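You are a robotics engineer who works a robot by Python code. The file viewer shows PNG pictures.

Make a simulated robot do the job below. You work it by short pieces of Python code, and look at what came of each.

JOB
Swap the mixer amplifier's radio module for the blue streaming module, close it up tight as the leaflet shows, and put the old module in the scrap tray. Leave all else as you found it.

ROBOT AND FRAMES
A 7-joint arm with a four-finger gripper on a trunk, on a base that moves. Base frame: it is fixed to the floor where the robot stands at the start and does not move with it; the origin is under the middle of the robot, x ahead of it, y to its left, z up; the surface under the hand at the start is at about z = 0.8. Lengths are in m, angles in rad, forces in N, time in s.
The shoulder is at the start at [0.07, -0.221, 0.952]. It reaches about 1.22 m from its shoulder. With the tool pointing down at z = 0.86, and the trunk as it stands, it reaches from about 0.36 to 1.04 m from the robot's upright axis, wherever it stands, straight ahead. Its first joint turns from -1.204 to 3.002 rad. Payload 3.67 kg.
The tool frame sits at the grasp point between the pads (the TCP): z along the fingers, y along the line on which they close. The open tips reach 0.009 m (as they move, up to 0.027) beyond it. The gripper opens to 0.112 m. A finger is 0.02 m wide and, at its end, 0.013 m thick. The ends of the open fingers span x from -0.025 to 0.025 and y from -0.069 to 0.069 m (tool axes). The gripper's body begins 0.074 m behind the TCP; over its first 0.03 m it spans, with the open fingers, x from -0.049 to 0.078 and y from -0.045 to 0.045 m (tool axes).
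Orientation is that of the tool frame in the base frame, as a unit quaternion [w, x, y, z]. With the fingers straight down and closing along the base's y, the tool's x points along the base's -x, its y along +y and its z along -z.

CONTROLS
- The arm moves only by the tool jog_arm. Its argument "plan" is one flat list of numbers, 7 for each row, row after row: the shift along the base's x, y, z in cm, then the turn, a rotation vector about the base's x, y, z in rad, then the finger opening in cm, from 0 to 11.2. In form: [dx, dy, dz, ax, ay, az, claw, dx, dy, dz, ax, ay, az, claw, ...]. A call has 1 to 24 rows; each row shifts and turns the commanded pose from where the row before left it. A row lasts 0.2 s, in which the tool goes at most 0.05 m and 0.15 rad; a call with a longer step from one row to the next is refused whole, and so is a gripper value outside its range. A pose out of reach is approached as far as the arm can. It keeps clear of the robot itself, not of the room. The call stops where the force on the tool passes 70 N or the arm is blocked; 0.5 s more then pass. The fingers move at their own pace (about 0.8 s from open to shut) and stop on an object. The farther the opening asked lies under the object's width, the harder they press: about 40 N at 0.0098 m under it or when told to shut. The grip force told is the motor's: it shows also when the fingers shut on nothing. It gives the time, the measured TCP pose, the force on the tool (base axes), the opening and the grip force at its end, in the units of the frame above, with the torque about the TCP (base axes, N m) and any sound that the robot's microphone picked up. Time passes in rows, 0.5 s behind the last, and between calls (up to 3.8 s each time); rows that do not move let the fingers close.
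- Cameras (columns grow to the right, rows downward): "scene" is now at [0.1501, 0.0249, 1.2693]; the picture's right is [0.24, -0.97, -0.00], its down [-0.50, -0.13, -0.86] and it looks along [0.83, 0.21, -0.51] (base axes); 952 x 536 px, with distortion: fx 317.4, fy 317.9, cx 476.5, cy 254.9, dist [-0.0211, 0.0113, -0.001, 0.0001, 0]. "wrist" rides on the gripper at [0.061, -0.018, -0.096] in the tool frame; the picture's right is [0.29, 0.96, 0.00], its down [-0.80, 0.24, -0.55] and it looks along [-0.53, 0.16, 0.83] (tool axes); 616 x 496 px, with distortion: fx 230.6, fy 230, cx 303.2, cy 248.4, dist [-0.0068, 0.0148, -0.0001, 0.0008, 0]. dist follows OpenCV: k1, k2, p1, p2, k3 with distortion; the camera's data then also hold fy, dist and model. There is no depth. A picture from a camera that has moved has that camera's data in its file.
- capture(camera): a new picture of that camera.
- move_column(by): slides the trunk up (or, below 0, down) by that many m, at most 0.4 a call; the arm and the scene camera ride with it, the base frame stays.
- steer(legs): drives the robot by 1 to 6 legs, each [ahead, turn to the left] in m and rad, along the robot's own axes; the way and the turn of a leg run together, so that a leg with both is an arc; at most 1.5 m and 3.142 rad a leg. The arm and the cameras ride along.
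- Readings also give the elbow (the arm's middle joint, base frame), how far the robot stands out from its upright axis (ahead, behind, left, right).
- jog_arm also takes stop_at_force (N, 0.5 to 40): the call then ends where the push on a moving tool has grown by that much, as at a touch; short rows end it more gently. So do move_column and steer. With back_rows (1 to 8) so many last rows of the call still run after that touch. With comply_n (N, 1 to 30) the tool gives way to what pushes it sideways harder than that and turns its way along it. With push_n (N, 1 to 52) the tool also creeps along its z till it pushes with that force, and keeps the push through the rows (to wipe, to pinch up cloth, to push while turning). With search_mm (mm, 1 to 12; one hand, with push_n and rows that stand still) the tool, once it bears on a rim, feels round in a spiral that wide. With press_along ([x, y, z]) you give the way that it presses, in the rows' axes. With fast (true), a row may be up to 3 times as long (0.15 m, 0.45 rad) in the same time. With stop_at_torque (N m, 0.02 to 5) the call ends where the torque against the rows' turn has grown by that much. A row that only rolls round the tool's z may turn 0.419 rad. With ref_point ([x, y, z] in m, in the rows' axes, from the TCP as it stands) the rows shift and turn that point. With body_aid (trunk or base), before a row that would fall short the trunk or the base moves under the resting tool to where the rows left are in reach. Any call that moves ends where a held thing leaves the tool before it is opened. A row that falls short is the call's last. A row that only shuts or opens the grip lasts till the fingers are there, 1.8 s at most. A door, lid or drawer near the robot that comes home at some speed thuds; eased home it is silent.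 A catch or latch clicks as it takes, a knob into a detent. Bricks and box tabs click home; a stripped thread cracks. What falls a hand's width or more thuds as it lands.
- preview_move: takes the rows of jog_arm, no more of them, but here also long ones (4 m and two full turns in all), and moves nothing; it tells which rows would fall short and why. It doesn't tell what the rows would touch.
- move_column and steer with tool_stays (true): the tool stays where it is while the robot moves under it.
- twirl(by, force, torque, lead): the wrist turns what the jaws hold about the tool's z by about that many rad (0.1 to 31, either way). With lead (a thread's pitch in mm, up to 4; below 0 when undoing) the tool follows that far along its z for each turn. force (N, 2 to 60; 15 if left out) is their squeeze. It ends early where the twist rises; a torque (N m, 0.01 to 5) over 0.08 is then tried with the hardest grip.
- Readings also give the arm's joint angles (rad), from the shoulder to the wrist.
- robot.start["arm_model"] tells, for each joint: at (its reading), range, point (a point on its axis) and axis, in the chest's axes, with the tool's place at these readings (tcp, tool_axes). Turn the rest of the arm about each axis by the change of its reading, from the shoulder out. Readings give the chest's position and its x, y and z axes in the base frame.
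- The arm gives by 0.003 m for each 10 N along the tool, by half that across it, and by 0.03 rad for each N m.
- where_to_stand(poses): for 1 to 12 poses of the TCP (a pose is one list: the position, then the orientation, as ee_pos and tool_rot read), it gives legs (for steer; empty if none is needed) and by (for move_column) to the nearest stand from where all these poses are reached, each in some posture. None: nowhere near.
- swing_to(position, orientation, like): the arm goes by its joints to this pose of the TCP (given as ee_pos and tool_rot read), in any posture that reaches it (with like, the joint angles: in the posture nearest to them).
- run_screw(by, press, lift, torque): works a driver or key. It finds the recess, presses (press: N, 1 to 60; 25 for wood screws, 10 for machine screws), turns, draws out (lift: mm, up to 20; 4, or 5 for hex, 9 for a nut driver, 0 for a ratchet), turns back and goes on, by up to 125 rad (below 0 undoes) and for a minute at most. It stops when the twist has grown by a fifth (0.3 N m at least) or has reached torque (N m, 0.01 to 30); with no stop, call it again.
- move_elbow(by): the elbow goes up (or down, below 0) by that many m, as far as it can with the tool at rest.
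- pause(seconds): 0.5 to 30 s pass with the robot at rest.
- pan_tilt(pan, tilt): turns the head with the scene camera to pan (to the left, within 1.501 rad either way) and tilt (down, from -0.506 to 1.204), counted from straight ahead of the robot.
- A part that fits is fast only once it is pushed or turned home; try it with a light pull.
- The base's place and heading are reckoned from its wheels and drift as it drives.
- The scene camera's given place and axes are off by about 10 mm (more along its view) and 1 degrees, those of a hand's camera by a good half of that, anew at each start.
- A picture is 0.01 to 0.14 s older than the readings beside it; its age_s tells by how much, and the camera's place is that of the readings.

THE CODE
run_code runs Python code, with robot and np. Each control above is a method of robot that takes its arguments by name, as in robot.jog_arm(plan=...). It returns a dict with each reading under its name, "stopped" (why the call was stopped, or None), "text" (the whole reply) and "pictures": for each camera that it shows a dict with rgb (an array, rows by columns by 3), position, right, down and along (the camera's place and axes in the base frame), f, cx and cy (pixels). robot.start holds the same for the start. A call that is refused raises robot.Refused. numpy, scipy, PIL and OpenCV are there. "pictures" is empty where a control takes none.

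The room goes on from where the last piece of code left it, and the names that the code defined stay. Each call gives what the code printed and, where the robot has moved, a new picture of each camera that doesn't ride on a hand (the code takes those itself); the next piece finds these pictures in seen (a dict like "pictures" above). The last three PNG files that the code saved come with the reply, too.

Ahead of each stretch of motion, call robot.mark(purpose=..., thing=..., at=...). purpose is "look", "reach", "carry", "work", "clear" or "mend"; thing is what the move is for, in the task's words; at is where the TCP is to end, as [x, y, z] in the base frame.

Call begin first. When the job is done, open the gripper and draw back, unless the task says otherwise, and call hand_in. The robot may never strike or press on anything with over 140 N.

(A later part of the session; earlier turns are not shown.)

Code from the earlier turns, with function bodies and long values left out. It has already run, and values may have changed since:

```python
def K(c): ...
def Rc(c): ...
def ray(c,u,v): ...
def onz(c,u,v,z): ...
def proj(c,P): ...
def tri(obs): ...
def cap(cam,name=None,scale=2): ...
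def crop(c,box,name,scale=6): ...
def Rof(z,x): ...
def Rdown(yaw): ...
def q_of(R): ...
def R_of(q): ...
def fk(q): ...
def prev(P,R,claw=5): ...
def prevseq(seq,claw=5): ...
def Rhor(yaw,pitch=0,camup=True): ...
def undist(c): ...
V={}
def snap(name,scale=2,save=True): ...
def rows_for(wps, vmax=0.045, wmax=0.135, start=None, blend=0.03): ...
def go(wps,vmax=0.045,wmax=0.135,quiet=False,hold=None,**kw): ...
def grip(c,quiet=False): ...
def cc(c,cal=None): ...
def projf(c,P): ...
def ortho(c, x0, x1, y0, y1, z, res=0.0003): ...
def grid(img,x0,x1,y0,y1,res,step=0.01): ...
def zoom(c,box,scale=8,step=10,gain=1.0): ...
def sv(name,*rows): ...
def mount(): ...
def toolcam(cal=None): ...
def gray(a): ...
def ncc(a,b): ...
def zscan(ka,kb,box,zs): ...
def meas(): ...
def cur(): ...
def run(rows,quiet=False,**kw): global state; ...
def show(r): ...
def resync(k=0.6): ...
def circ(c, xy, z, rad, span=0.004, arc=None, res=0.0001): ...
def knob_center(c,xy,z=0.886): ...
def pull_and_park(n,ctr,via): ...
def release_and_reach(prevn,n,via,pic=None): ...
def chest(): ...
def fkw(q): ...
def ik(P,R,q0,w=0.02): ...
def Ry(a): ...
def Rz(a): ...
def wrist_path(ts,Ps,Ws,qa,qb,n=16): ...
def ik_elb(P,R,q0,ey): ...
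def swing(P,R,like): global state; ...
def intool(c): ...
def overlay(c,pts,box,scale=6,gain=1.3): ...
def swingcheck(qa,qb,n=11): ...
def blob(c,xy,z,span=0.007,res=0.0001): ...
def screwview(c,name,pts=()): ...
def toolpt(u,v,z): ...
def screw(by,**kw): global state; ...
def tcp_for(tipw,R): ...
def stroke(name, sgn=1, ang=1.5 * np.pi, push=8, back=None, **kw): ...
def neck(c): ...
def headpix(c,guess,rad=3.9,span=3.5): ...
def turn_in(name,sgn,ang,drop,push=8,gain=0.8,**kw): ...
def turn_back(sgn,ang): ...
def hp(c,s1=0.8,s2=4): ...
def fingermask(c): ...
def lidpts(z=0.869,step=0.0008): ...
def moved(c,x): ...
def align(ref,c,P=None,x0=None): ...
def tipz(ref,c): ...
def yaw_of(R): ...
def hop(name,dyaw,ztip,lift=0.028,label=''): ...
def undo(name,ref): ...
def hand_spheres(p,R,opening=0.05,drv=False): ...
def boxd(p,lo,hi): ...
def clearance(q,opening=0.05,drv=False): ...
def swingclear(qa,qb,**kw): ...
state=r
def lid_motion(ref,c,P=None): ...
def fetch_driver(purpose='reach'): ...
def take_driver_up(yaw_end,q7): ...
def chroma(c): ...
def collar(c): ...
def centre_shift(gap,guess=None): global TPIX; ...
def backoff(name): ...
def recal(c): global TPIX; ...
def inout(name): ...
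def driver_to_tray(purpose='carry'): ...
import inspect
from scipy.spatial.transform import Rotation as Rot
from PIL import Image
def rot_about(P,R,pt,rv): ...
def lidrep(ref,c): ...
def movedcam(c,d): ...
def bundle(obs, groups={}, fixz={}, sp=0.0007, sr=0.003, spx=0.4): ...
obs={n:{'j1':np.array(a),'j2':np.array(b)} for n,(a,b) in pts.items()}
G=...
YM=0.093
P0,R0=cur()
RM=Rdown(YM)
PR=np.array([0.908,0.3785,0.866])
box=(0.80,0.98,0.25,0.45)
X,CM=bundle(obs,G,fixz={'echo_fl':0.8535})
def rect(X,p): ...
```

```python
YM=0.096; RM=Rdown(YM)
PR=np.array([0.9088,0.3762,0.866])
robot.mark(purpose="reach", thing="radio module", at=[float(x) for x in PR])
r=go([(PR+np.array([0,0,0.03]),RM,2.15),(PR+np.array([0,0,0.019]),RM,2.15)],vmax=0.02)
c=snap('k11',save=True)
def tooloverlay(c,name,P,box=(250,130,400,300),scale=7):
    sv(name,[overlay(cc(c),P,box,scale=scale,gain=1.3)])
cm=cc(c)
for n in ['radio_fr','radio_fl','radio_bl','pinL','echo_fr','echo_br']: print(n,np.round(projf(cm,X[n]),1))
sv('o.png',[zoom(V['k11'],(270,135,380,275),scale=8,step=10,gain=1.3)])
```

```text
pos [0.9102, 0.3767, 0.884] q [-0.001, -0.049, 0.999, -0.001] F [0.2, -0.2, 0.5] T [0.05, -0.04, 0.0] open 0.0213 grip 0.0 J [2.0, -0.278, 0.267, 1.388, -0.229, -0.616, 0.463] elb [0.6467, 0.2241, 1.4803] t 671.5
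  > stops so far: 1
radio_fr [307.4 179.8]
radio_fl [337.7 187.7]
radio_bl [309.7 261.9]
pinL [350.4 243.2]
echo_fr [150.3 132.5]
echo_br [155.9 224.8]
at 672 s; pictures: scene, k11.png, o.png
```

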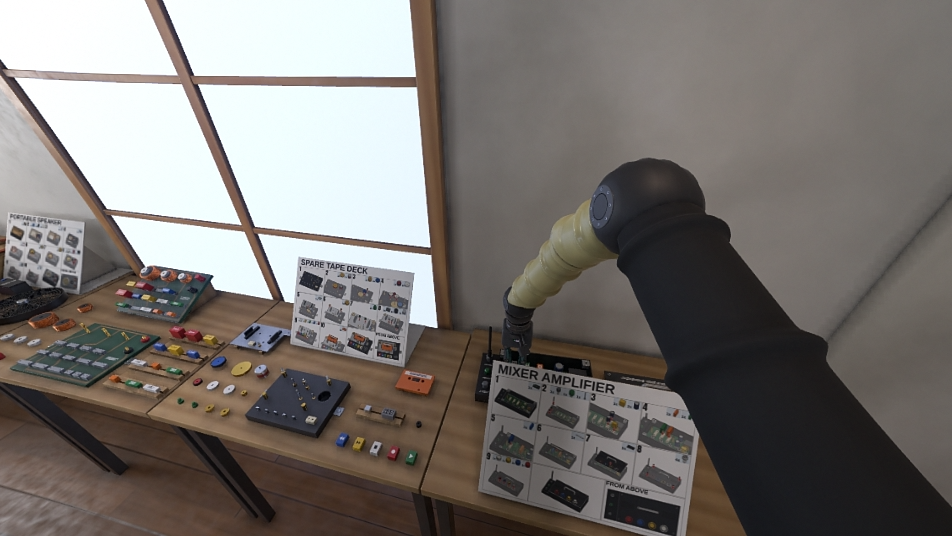

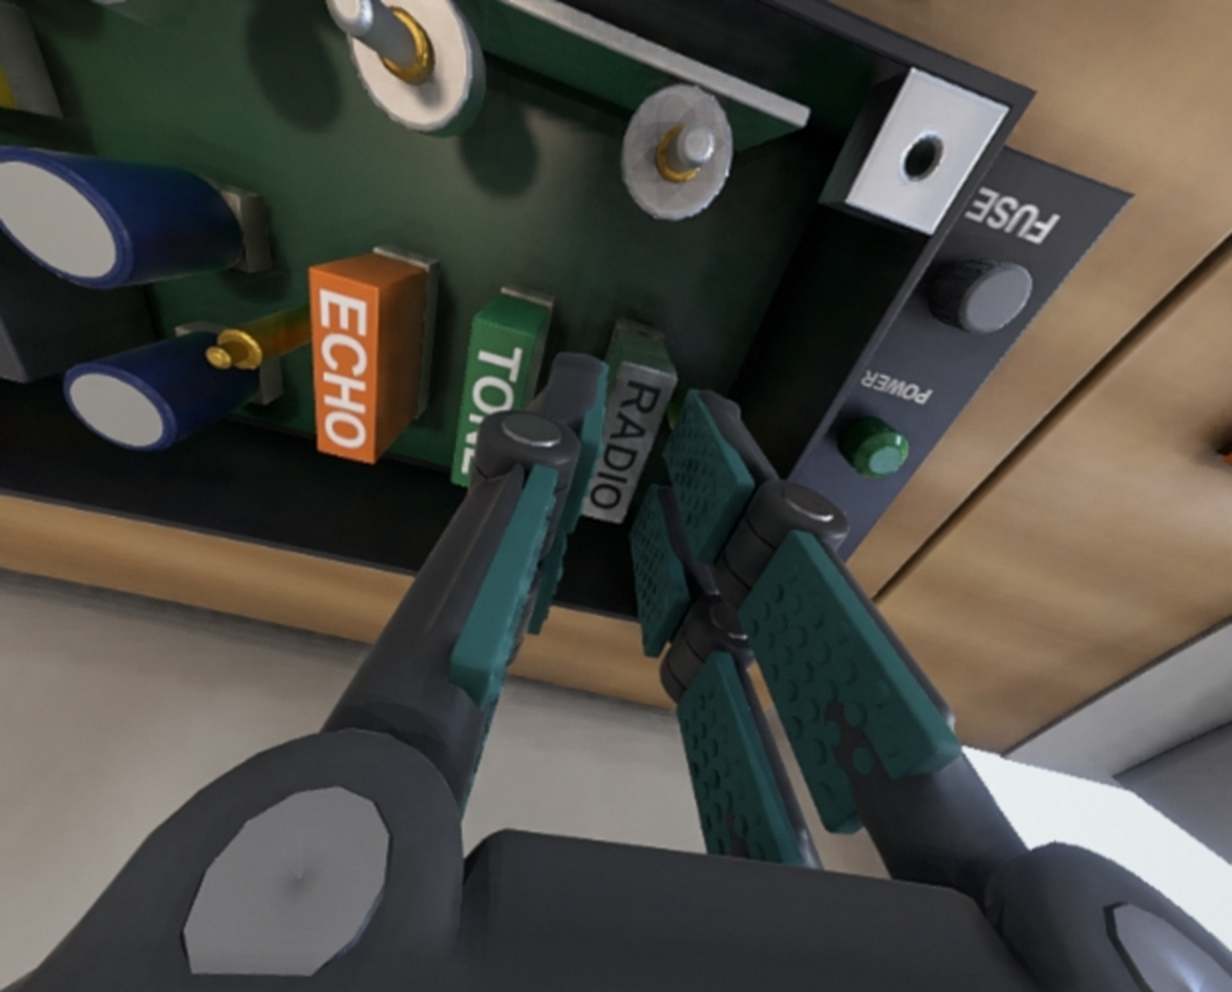

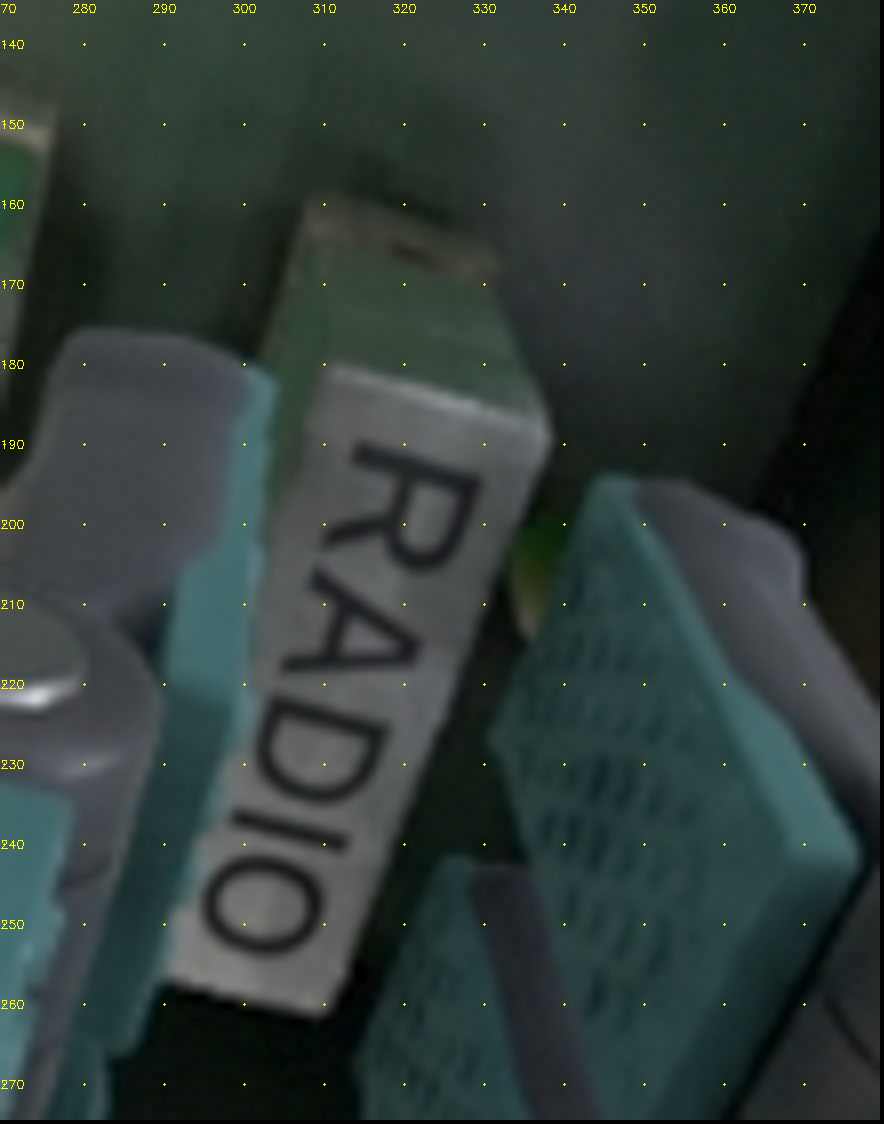

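```python
zt=0.031
tp=np.array([toolpt(u,v,zt) for u,v in [(309.5,179.7),(339,187.5),(310.8,262.3)]])
print(np.round(tp,4), np.linalg.norm(tp[1]-tp[0]),np.linalg.norm(tp[2]-tp[1]))
ctr=(tp[0]+tp[2])/2; print('centre in tool',np.round(ctr,4),'yaw',np.arctan2(*(tp[1]-tp[2])[[1,0]]))
P0,R0=cur()
d=R0@np.array([ctr[0],ctr[1],0]); print(d)
d=np.clip(d,-0.0015,0.0015)
PR=np.r_[P0[:2]+d[:2],0.8665]; print(PR)
r=go([(np.r_[PR[:2],0.883],RM,2.15),(PR,RM,2.15)],vmax=0.003,stop_at_force=4)
c=snap('k12',save=True)
```

```text
[[ 0.0256 -0.0079  0.031 ]
 [ 0.026   0.008   0.031 ]
 [-0.0244  0.0086  0.031 ]] 0.01589061655439225 0.050409045804468505
centre in tool [0.0006 0.0003 0.031 ] yaw -0.012672801127557917
[-0.0006  0.0003  0.    ]
[0.9082 0.3765 0.8665]
pos [0.9086, 0.377, 0.8657] q [-0.002, -0.048, 0.999, 0.0] F [0.5, 0.0, 0.2] T [0.0, 0.01, 0.0] open 0.0213 grip 0.1 J [1.97, -0.284, 0.257, 1.374, -0.23, -0.6, 0.464] elb [0.6493, 0.2266, 1.4634] t 673.4
  > stops so far: 1
at 673 s; pictures: scene, k12.png
```

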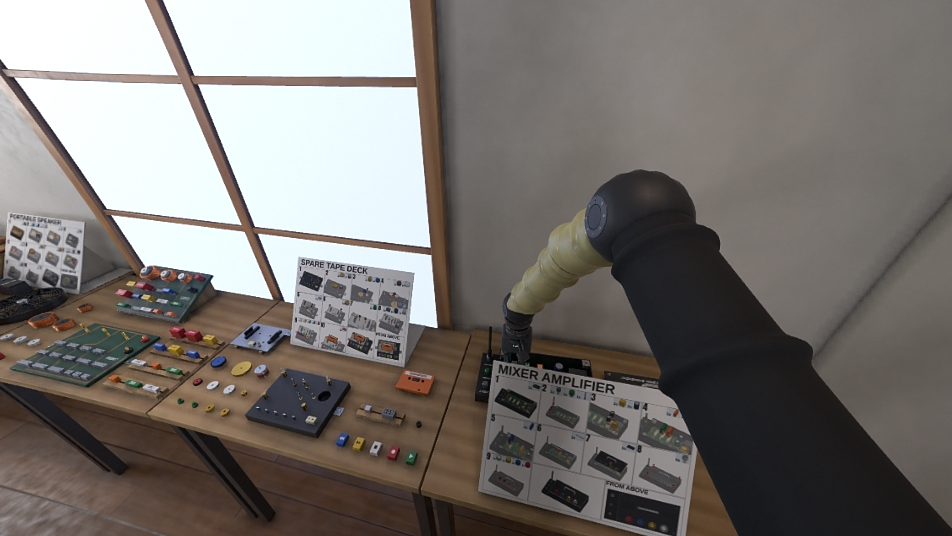

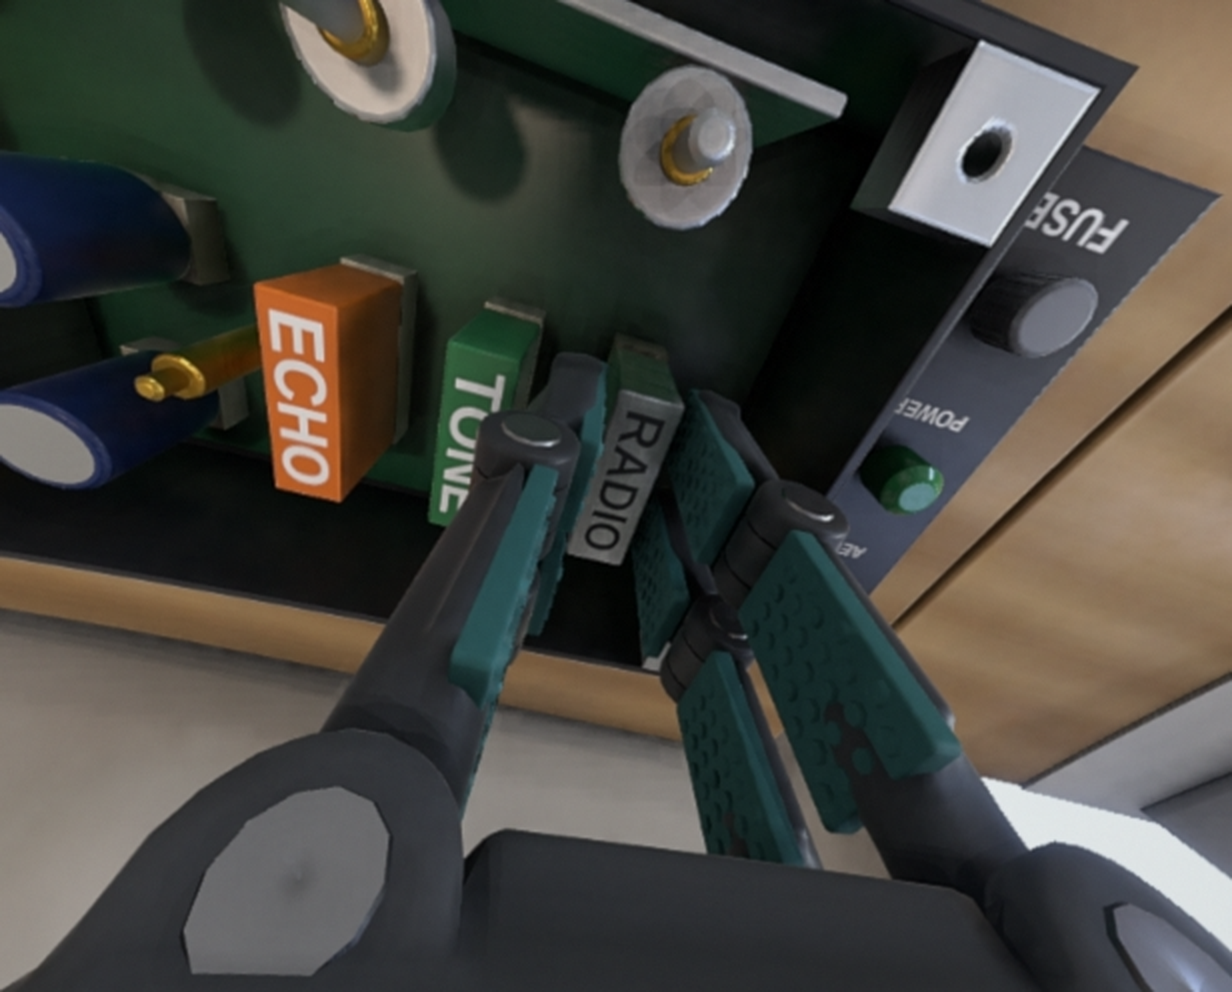

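```python
r=grip(0.5)
MOD_CMD=cur()
c=snap('k13',save=False)
P0,R0=cur()
robot.mark(purpose="work", thing="radio module", at=[float(x) for x in P0+np.array([0,0,0.02])])
r=go([(P0+np.array([0,0,0.016]),R0,0.5)],vmax=0.002,stop_at_force=24)
c=snap('k14',save=True)
```

```text
pos [0.9086, 0.3769, 0.8669] q [0.002, -0.048, 0.999, -0.002] F [2.3, -1.6, 1.9] T [-0.1, -0.03, -0.01] open 0.0158 grip 39.7 J [1.974, -0.288, 0.253, 1.379, -0.23, -0.59, 0.468] elb [0.65, 0.2263, 1.4694] t 674.0
  > mean force: [0.75, -0.95, 0.02]
  > stops so far: 1
pos [0.9078, 0.3757, 0.8832] q [0.001, -0.048, 0.999, -0.001] F [0.2, 0.3, -0.6] T [-0.01, -0.01, 0.0] open 0.0158 grip 39.7 J [2.0, -0.281, 0.264, 1.393, -0.225, -0.604, 0.463] elb [0.6477, 0.2251, 1.4781] t 676.4
  > heard: pop
  > stops so far: 1
at 676 s; pictures: scene, k14.png
```

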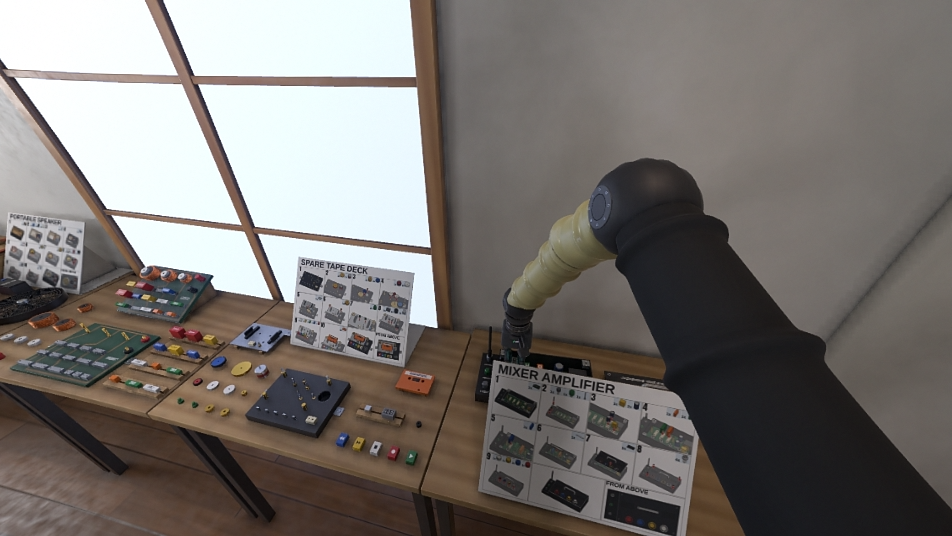

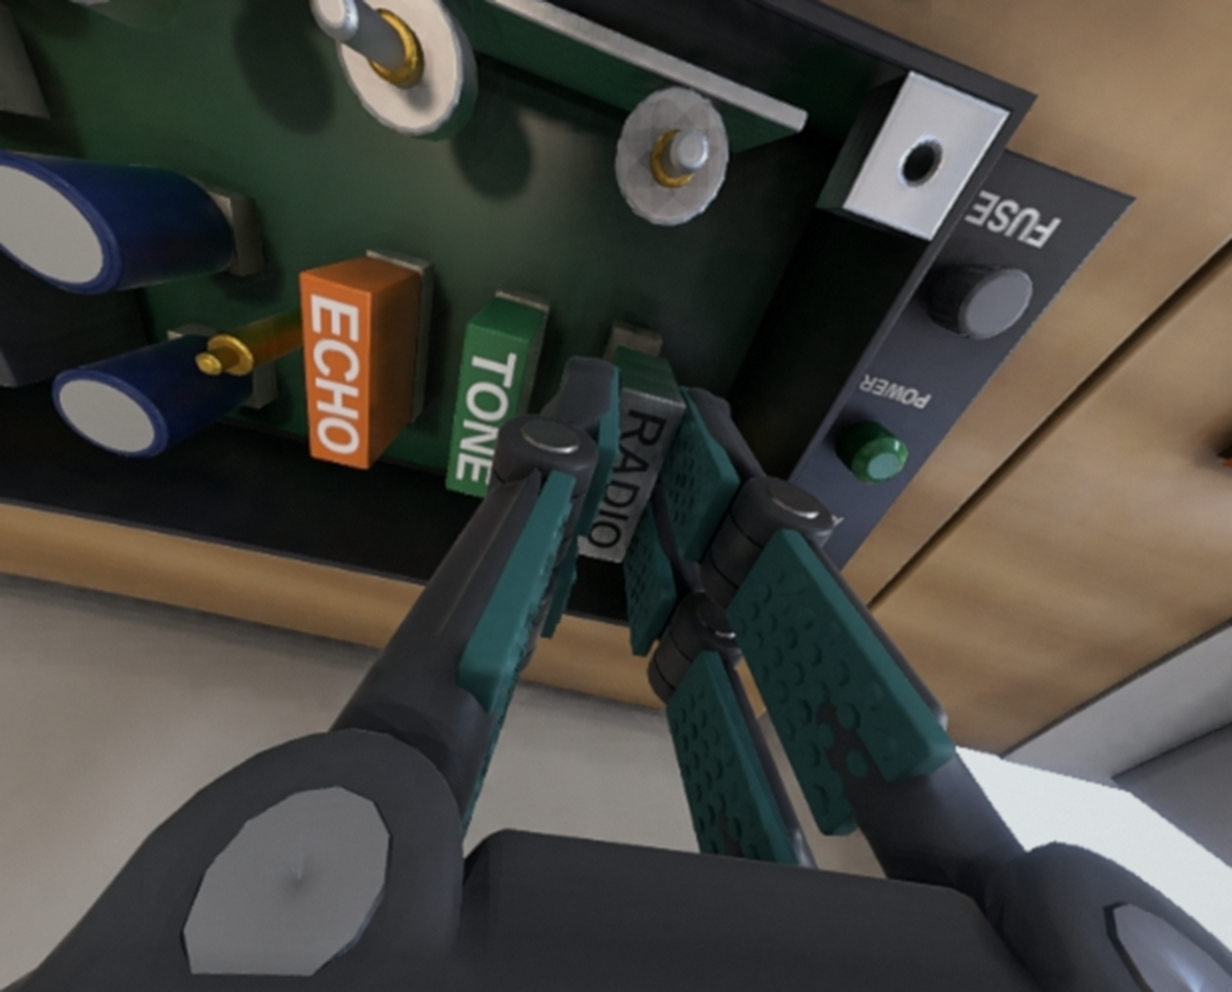

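```python
P0,R0=cur()
robot.mark(purpose="carry", thing="old radio module", at=[0.875,-0.25,0.865])
r=go([(P0+np.array([0,0,0.05]),R0,0.5),(P0+np.array([0,-0.015,0.066]),R0,0.5),([0.905,0.31,0.953],R0,0.5)],vmax=0.035)
c=snap('k15',save=True)
r=go([([0.88,-0.20,0.95],R0,0.5),([0.875,-0.25,0.915],Rdown(0.04),0.5)])
c=snap('k16',save=True)
s=robot.capture(camera='scene')['pictures']['scene']
Image.fromarray(s['rgb'][370:490,700:850]).resize((150*7,120*7),Image.BICUBIC).save('o2.png')
```

```text
pos [0.9047, 0.3107, 0.9517] q [0.0, -0.047, 0.999, 0.0] F [0.2, 0.1, -0.3] T [-0.02, -0.01, 0.0] open 0.0158 grip 40.2 J [2.131, -0.173, 0.276, 1.525, -0.251, -0.616, 0.412] elb [0.634, 0.1681, 1.5451] t 677.9
  > stops so far: 1
pos [0.8739, -0.2491, 0.9148] q [0.0, -0.02, 1.0, 0.0] F [0.0, 0.1, -0.7] T [-0.05, 0.0, 0.03] open 0.0158 grip 39.7 J [2.143, 0.555, -0.033, 1.511, -0.469, -0.609, -0.133] elb [0.5768, -0.2066, 1.5128] t 681.6
  > stops so far: 1
at 682 s; pictures: scene, k15.png, k16.png, o2.png
```

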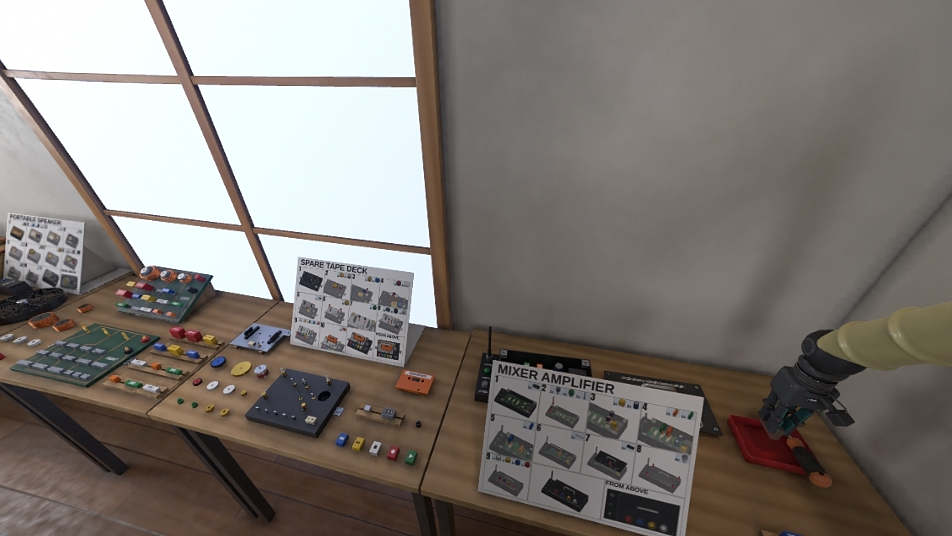

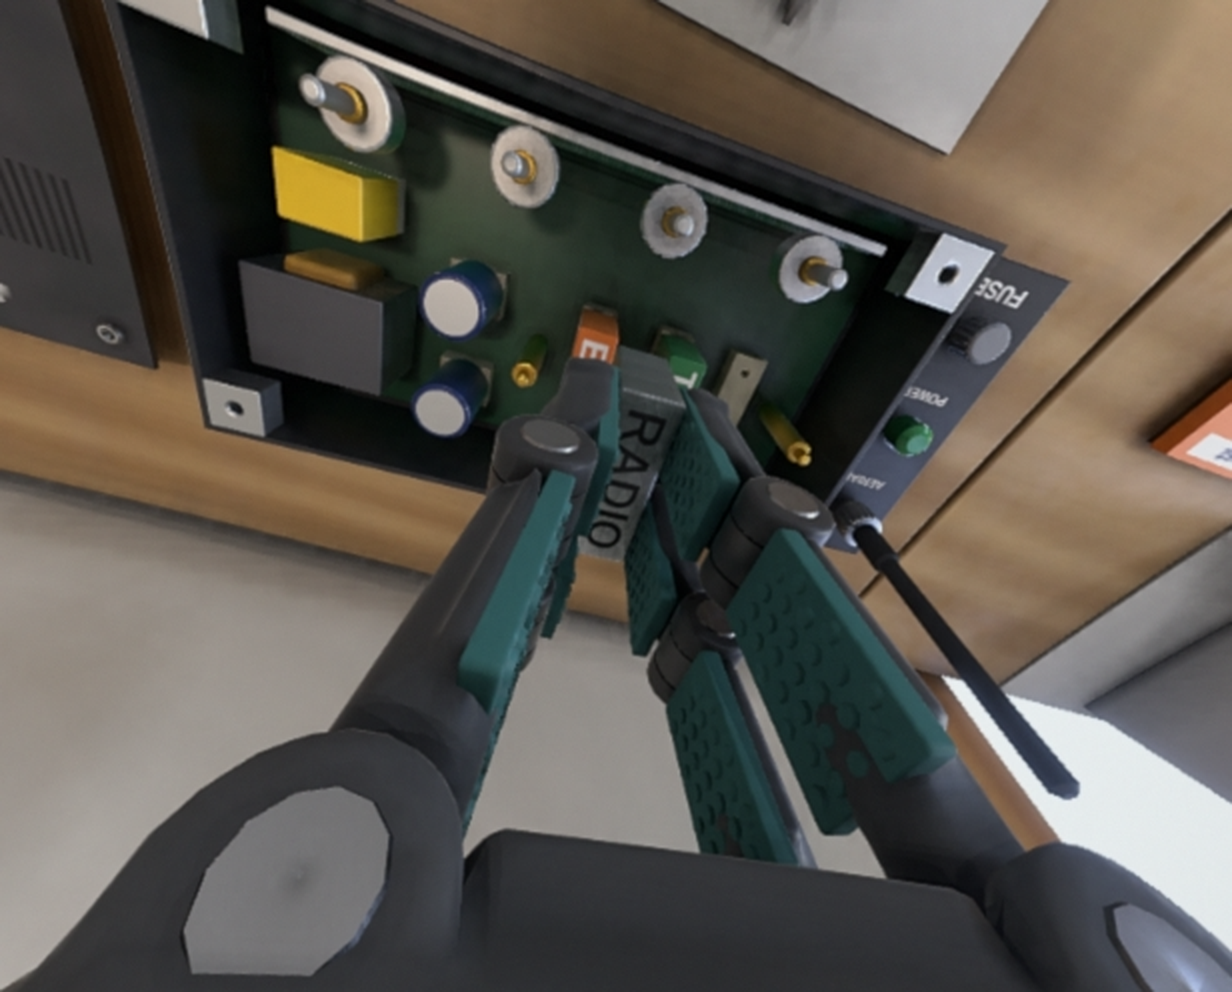

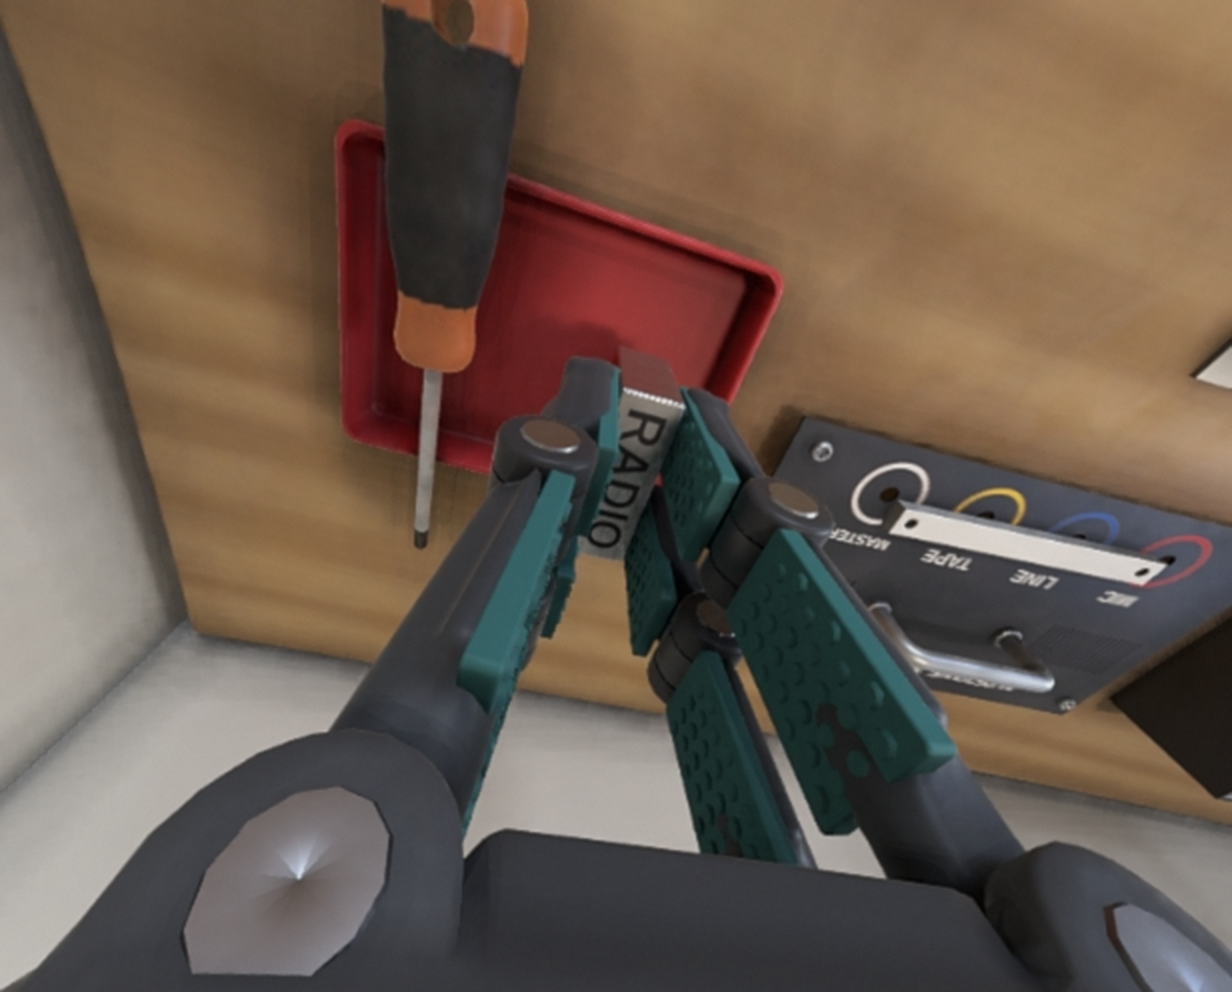

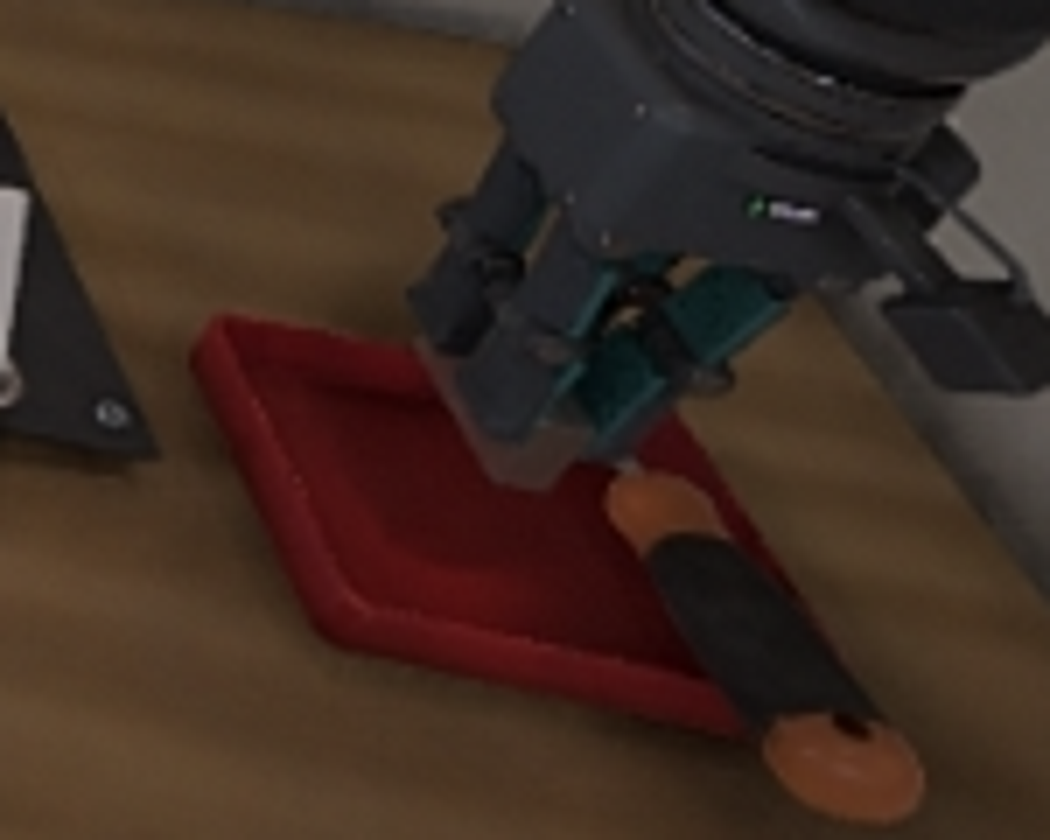

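```python
RTL=Rot.from_rotvec([-0.25,0,0]).as_matrix()@Rdown(0.04)
PT=np.array([0.873,-0.249,0.853])
r=go([(PT+np.array([0,0,0.016]),RTL,0.5)],vmax=0.025)
r=go([(PT+np.array([0,0,-0.008]),RTL,0.5)],vmax=0.003,stop_at_force=2.5)
c=snap('k17',save=True)
```

```text
pos [0.872, -0.2488, 0.8699] q [-0.003, -0.019, 0.992, -0.125] F [-0.1, -0.3, -0.2] T [0.01, -0.01, 0.01] open 0.0158 grip 39.2 J [2.042, 0.319, -0.18, 1.545, -0.534, -0.438, 0.091] elb [0.6376, -0.101, 1.4957] t 683.3
  > stops so far: 1
pos [0.8712, -0.2484, 0.8618] q [-0.001, -0.02, 0.992, -0.126] F [-0.2, -0.3, 0.4] T [0.0, -0.05, 0.0] open 0.0158 grip 39.3 J [2.026, 0.319, -0.176, 1.534, -0.532, -0.431, 0.091] elb [0.6419, -0.1003, 1.4871] t 684.9
  > stops so far: 1
  > stopped in row 6: the force on the tool changed by as much as was asked; the commanded pose now lies on the row's line, as far along as the tool got
at 685 s; pictures: scene, k17.png
```

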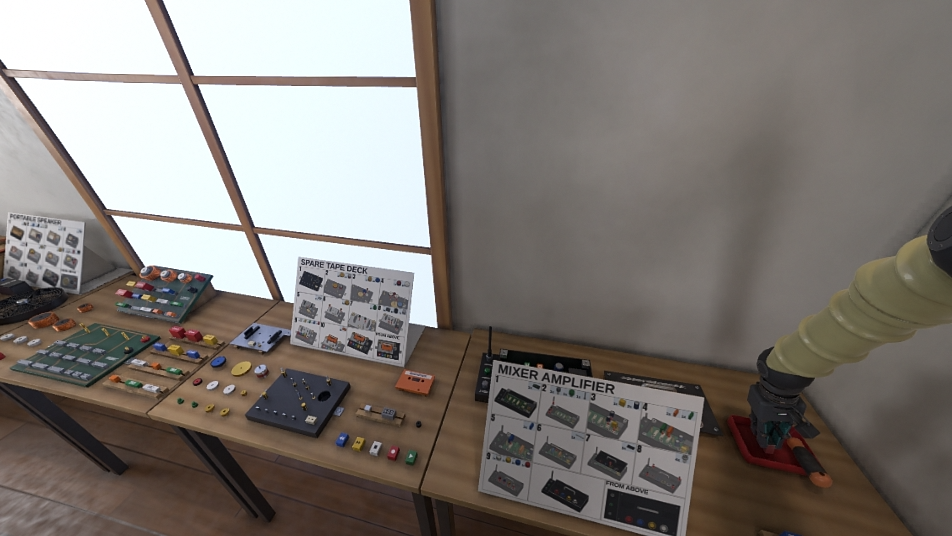

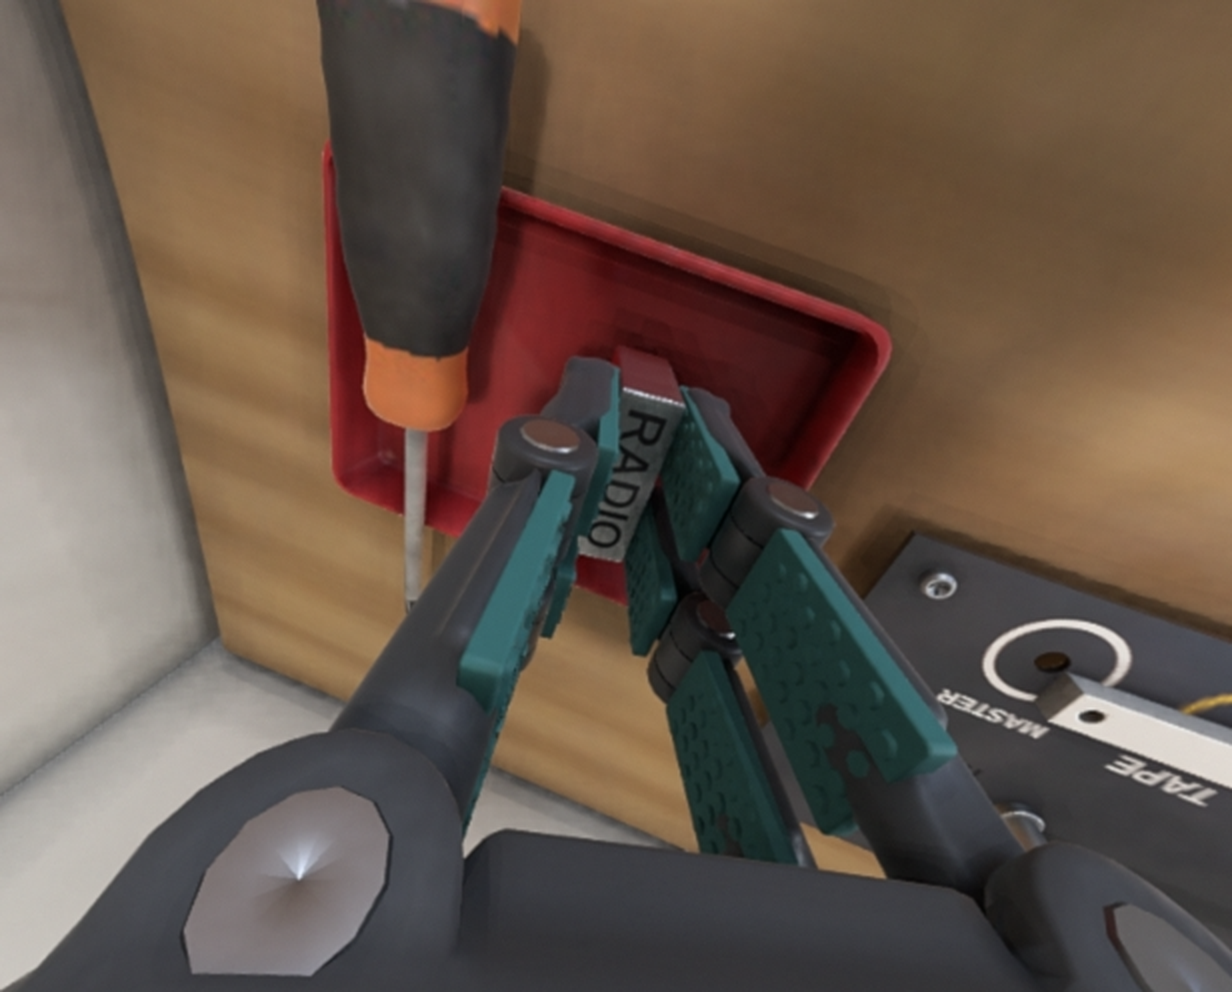

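```python
P0,R0=cur()
robot.mark(purpose="clear", thing="old radio module", at=[float(x) for x in P0+np.array([0,0.005,0.04])])
r=run([[0]*6+[1.7],[0]*6+[2.2],[0]*6+[2.8],[0,0.2,0.15,0,0,0,3.2],[0,0.3,0.3,0,0,0,3.4],[0,0.3,0.5,0,0,0,3.4],[0,0.2,1.0,0,0,0,3.4],[0,0,2.0,0,0,0,3.4]])
c=snap('k18',save=True)
robot.mark(purpose="reach", thing="blue streaming module", at=[0.661,-0.217,0.865])
RBL=Rdown(-np.pi/2)
pv=robot.preview_move(plan=[-21.2,2.2,3,0.25,0,0,3.0, 0,0,0,0,0,-1.61,3.0, 0,0,-7,0,0,0,3.0]); print(pv['text'][:600])
```

```text
pos [0.8723, -0.2384, 0.9004] q [-0.002, -0.019, 0.992, -0.124] F [0.0, -0.4, 0.5] T [-0.01, 0.01, -0.01] open 0.0339 grip 0.1 J [2.096, 0.307, -0.183, 1.576, -0.524, -0.461, 0.084] elb [0.6302, -0.0949, 1.5226] t 687.8
  > stops so far: 1
every row is in reach
at 688 s; pictures: scene, k18.png
```

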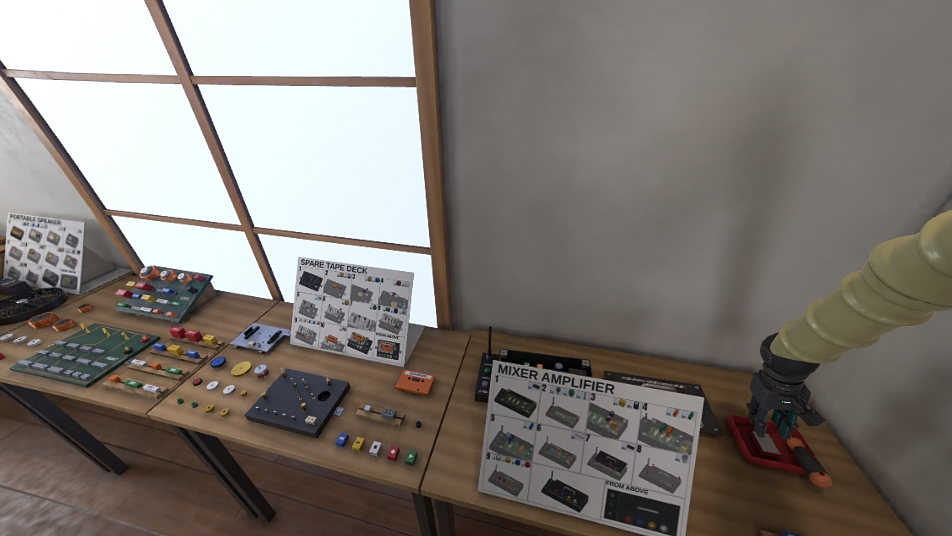

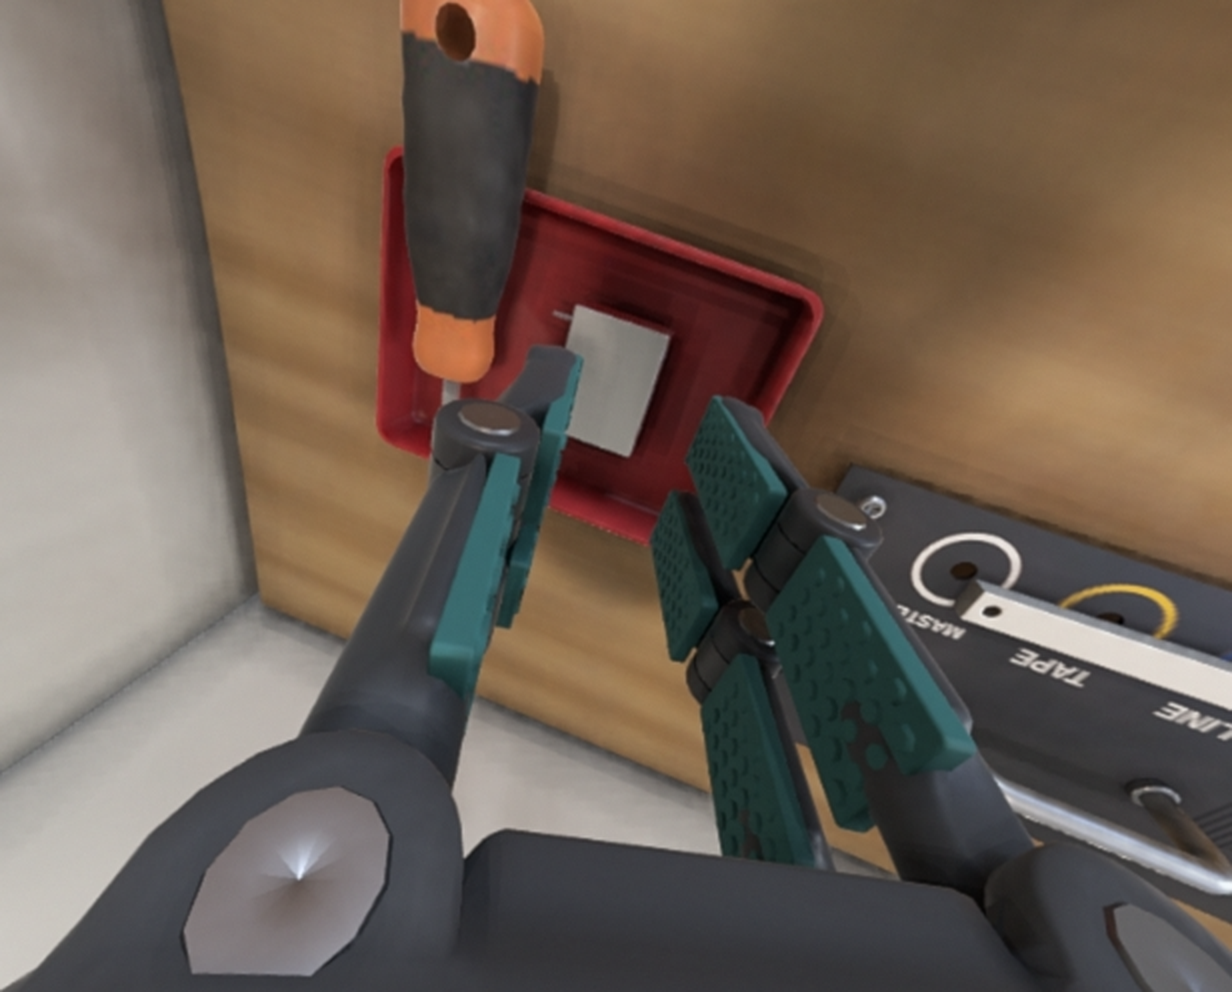

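```python
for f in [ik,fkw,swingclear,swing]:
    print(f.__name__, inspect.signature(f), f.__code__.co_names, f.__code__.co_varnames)
print(state.keys() if isinstance(state,dict) else state)
am=robot.start['arm_model']; print(am if len(str(am))<2500 else str(am)[:2500])
```

```text
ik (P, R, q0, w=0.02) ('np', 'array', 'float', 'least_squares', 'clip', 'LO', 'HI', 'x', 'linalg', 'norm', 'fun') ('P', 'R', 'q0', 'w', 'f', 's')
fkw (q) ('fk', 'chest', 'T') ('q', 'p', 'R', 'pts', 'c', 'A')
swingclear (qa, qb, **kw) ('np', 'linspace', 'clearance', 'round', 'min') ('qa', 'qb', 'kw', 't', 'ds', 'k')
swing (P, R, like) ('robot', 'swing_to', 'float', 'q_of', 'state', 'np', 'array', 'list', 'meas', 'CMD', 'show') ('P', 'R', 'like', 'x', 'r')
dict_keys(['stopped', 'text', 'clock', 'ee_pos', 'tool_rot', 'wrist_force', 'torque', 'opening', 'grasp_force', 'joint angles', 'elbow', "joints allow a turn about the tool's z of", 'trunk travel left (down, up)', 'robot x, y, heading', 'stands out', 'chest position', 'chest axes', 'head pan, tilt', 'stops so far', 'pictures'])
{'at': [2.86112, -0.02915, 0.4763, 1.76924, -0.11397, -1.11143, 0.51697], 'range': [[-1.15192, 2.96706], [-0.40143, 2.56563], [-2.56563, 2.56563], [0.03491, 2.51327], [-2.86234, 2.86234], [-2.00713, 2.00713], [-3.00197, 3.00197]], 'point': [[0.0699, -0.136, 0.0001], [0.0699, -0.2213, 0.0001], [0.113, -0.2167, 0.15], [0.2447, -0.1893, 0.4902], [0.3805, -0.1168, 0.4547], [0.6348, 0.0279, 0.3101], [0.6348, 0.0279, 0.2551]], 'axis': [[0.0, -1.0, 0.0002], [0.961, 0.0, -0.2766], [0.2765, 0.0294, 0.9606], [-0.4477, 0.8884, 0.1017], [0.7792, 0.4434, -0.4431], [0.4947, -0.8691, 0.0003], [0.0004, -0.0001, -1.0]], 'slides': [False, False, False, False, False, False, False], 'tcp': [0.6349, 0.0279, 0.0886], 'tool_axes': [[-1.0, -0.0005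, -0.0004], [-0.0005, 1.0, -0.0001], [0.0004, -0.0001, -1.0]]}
at 688 s; pictures: none, as the robot has not moved
```

```python
qn=np.array(state['joint angles'])
PBL=np.array([0.661,-0.217,0.93])
for q0 in [qn, qn+np.array([0,0,0,0.5,0,0,1.3]), [2.2,0.5,0,2.0,-0.6,-0.3,1.5],[2.2,0.3,-0.3,2.0,0.3,-0.3,0.7],[2.2,0.7,0.2,2.0,-1.0,-0.4,1.9],[2.2,0.8,0.3,2.0,-1.2,-0.5,2.0]]:
    o=ik(PBL,RBL,np.array(q0,float))
    q=o[0] if isinstance(o,tuple) else o
    f=fkw(q)
    print(np.round(q,2), o[1] if isinstance(o,tuple) else '', np.round(f[2][3],3), swingclear(qn,q,opening=0.034,drv=False))
```

```text
[ 2.34  0.37 -0.39  2.07  0.2  -0.21  0.85] 0.00022177999373673192 [ 0.553 -0.132  1.613] {'leaf': np.float64(0.117), 'wall': np.float64(0.166), 'door': np.float64(0.159), 'table': np.float64(0.062), 'amp': np.float64(0.316), 'ant': np.float64(0.59), 'mod': np.float64(0.039), 'tray': np.float64(-0.001)}
[ 2.39  0.49 -0.33  2.07 -0.45 -0.23  1.45] 8.788742096304363e-05 [ 0.522 -0.184  1.611] {'leaf': np.float64(0.118), 'wall': np.float64(0.166), 'door': np.float64(0.147), 'table': np.float64(0.062), 'amp': np.float64(0.316), 'ant': np.float64(0.59), 'mod': np.float64(0.042), 'tray': np.float64(-0.001)}
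[ 2.4   0.51 -0.32  2.07 -0.57 -0.25  1.56] 6.477640487152944e-05 [ 0.515 -0.195  1.61 ] {'leaf': np.float64(0.118), 'wall': np.float64(0.166), 'door': np.float64(0.144), 'table': np.float64(0.062), 'amp': np.float64(0.316), 'ant': np.float64(0.59), 'mod': np.float64(0.043), 'tray': np.float64(-0.001)}
[ 2.33  0.35 -0.41  2.07  0.34 -0.22  0.73] 4.427697250886477e-05 [ 0.56  -0.121  1.612] {'leaf': np.float64(0.116), 'wall': np.float64(0.166), 'door': np.float64(0.16), 'table': np.float64(0.062), 'amp': np.float64(0.316), 'ant': np.float64(0.59), 'mod': np.float64(0.039), 'tray': np.float64(-0.001)}
[ 2.45  0.67 -0.23  2.07 -1.05 -0.38  1.96] 0.00011809306577871244 [ 0.47  -0.262  1.591] {'leaf': np.float64(0.118), 'wall': np.float64(0.166), 'door': np.float64(0.125), 'table': np.float64(0.062), 'amp': np.float64(0.316), 'ant': np.float64(0.59), 'mod': np.float64(0.044), 'tray': np.float64(-0.001)}
[ 2.49  0.81 -0.16  2.07 -1.26 -0.52  2.1 ] 0.00014084579712666484 [ 0.43  -0.313  1.563] {'leaf': np.float64(0.118), 'wall': np.float64(0.166), 'door': np.float64(0.074), 'table': np.float64(0.062), 'amp': np.float64(0.316), 'ant': np.float64(0.59), 'mod': np.float64(0.044), 'tray': np.float64(-0.001)}
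at 688 s; pictures: none, as the robot has not moved
```

```python
r=go([([0.85,-0.235,0.93],Rot.from_rotvec([-0.15,0,0]).as_matrix()@Rdown(-0.2),3.2),([0.72,-0.235,0.94],Rdown(-1.2),3.0)])
c=snap('m1',save=True)
r=go([([0.661,-0.217,0.915],RBL,2.8)],vmax=0.03)
c=snap('m2',save=True)
```

```text
pos [0.7183, -0.2346, 0.9382] q [0.0, 0.566, 0.824, -0.001] F [0.5, 0.1, -0.1] T [-0.01, -0.01, 0.0] open 0.0296 grip 0.1 J [2.323, 0.394, -0.347, 1.927, 0.0, -0.325, 0.693] elb [0.5545, -0.1444, 1.6037] t 690.7
  > stops so far: 1
pos [0.6606, -0.2159, 0.914] q [0.0, 0.708, 0.706, 0.001] F [0.3, -0.3, -0.5] T [0.0, 0.03, 0.0] open 0.0279 grip 0.1 J [2.313, 0.387, -0.375, 2.058, 0.175, -0.19, 0.88] elb [0.5562, -0.14, 1.6005] t 692.2
  > stops so far: 1
at 692 s; pictures: scene, m1.png, m2.png
```

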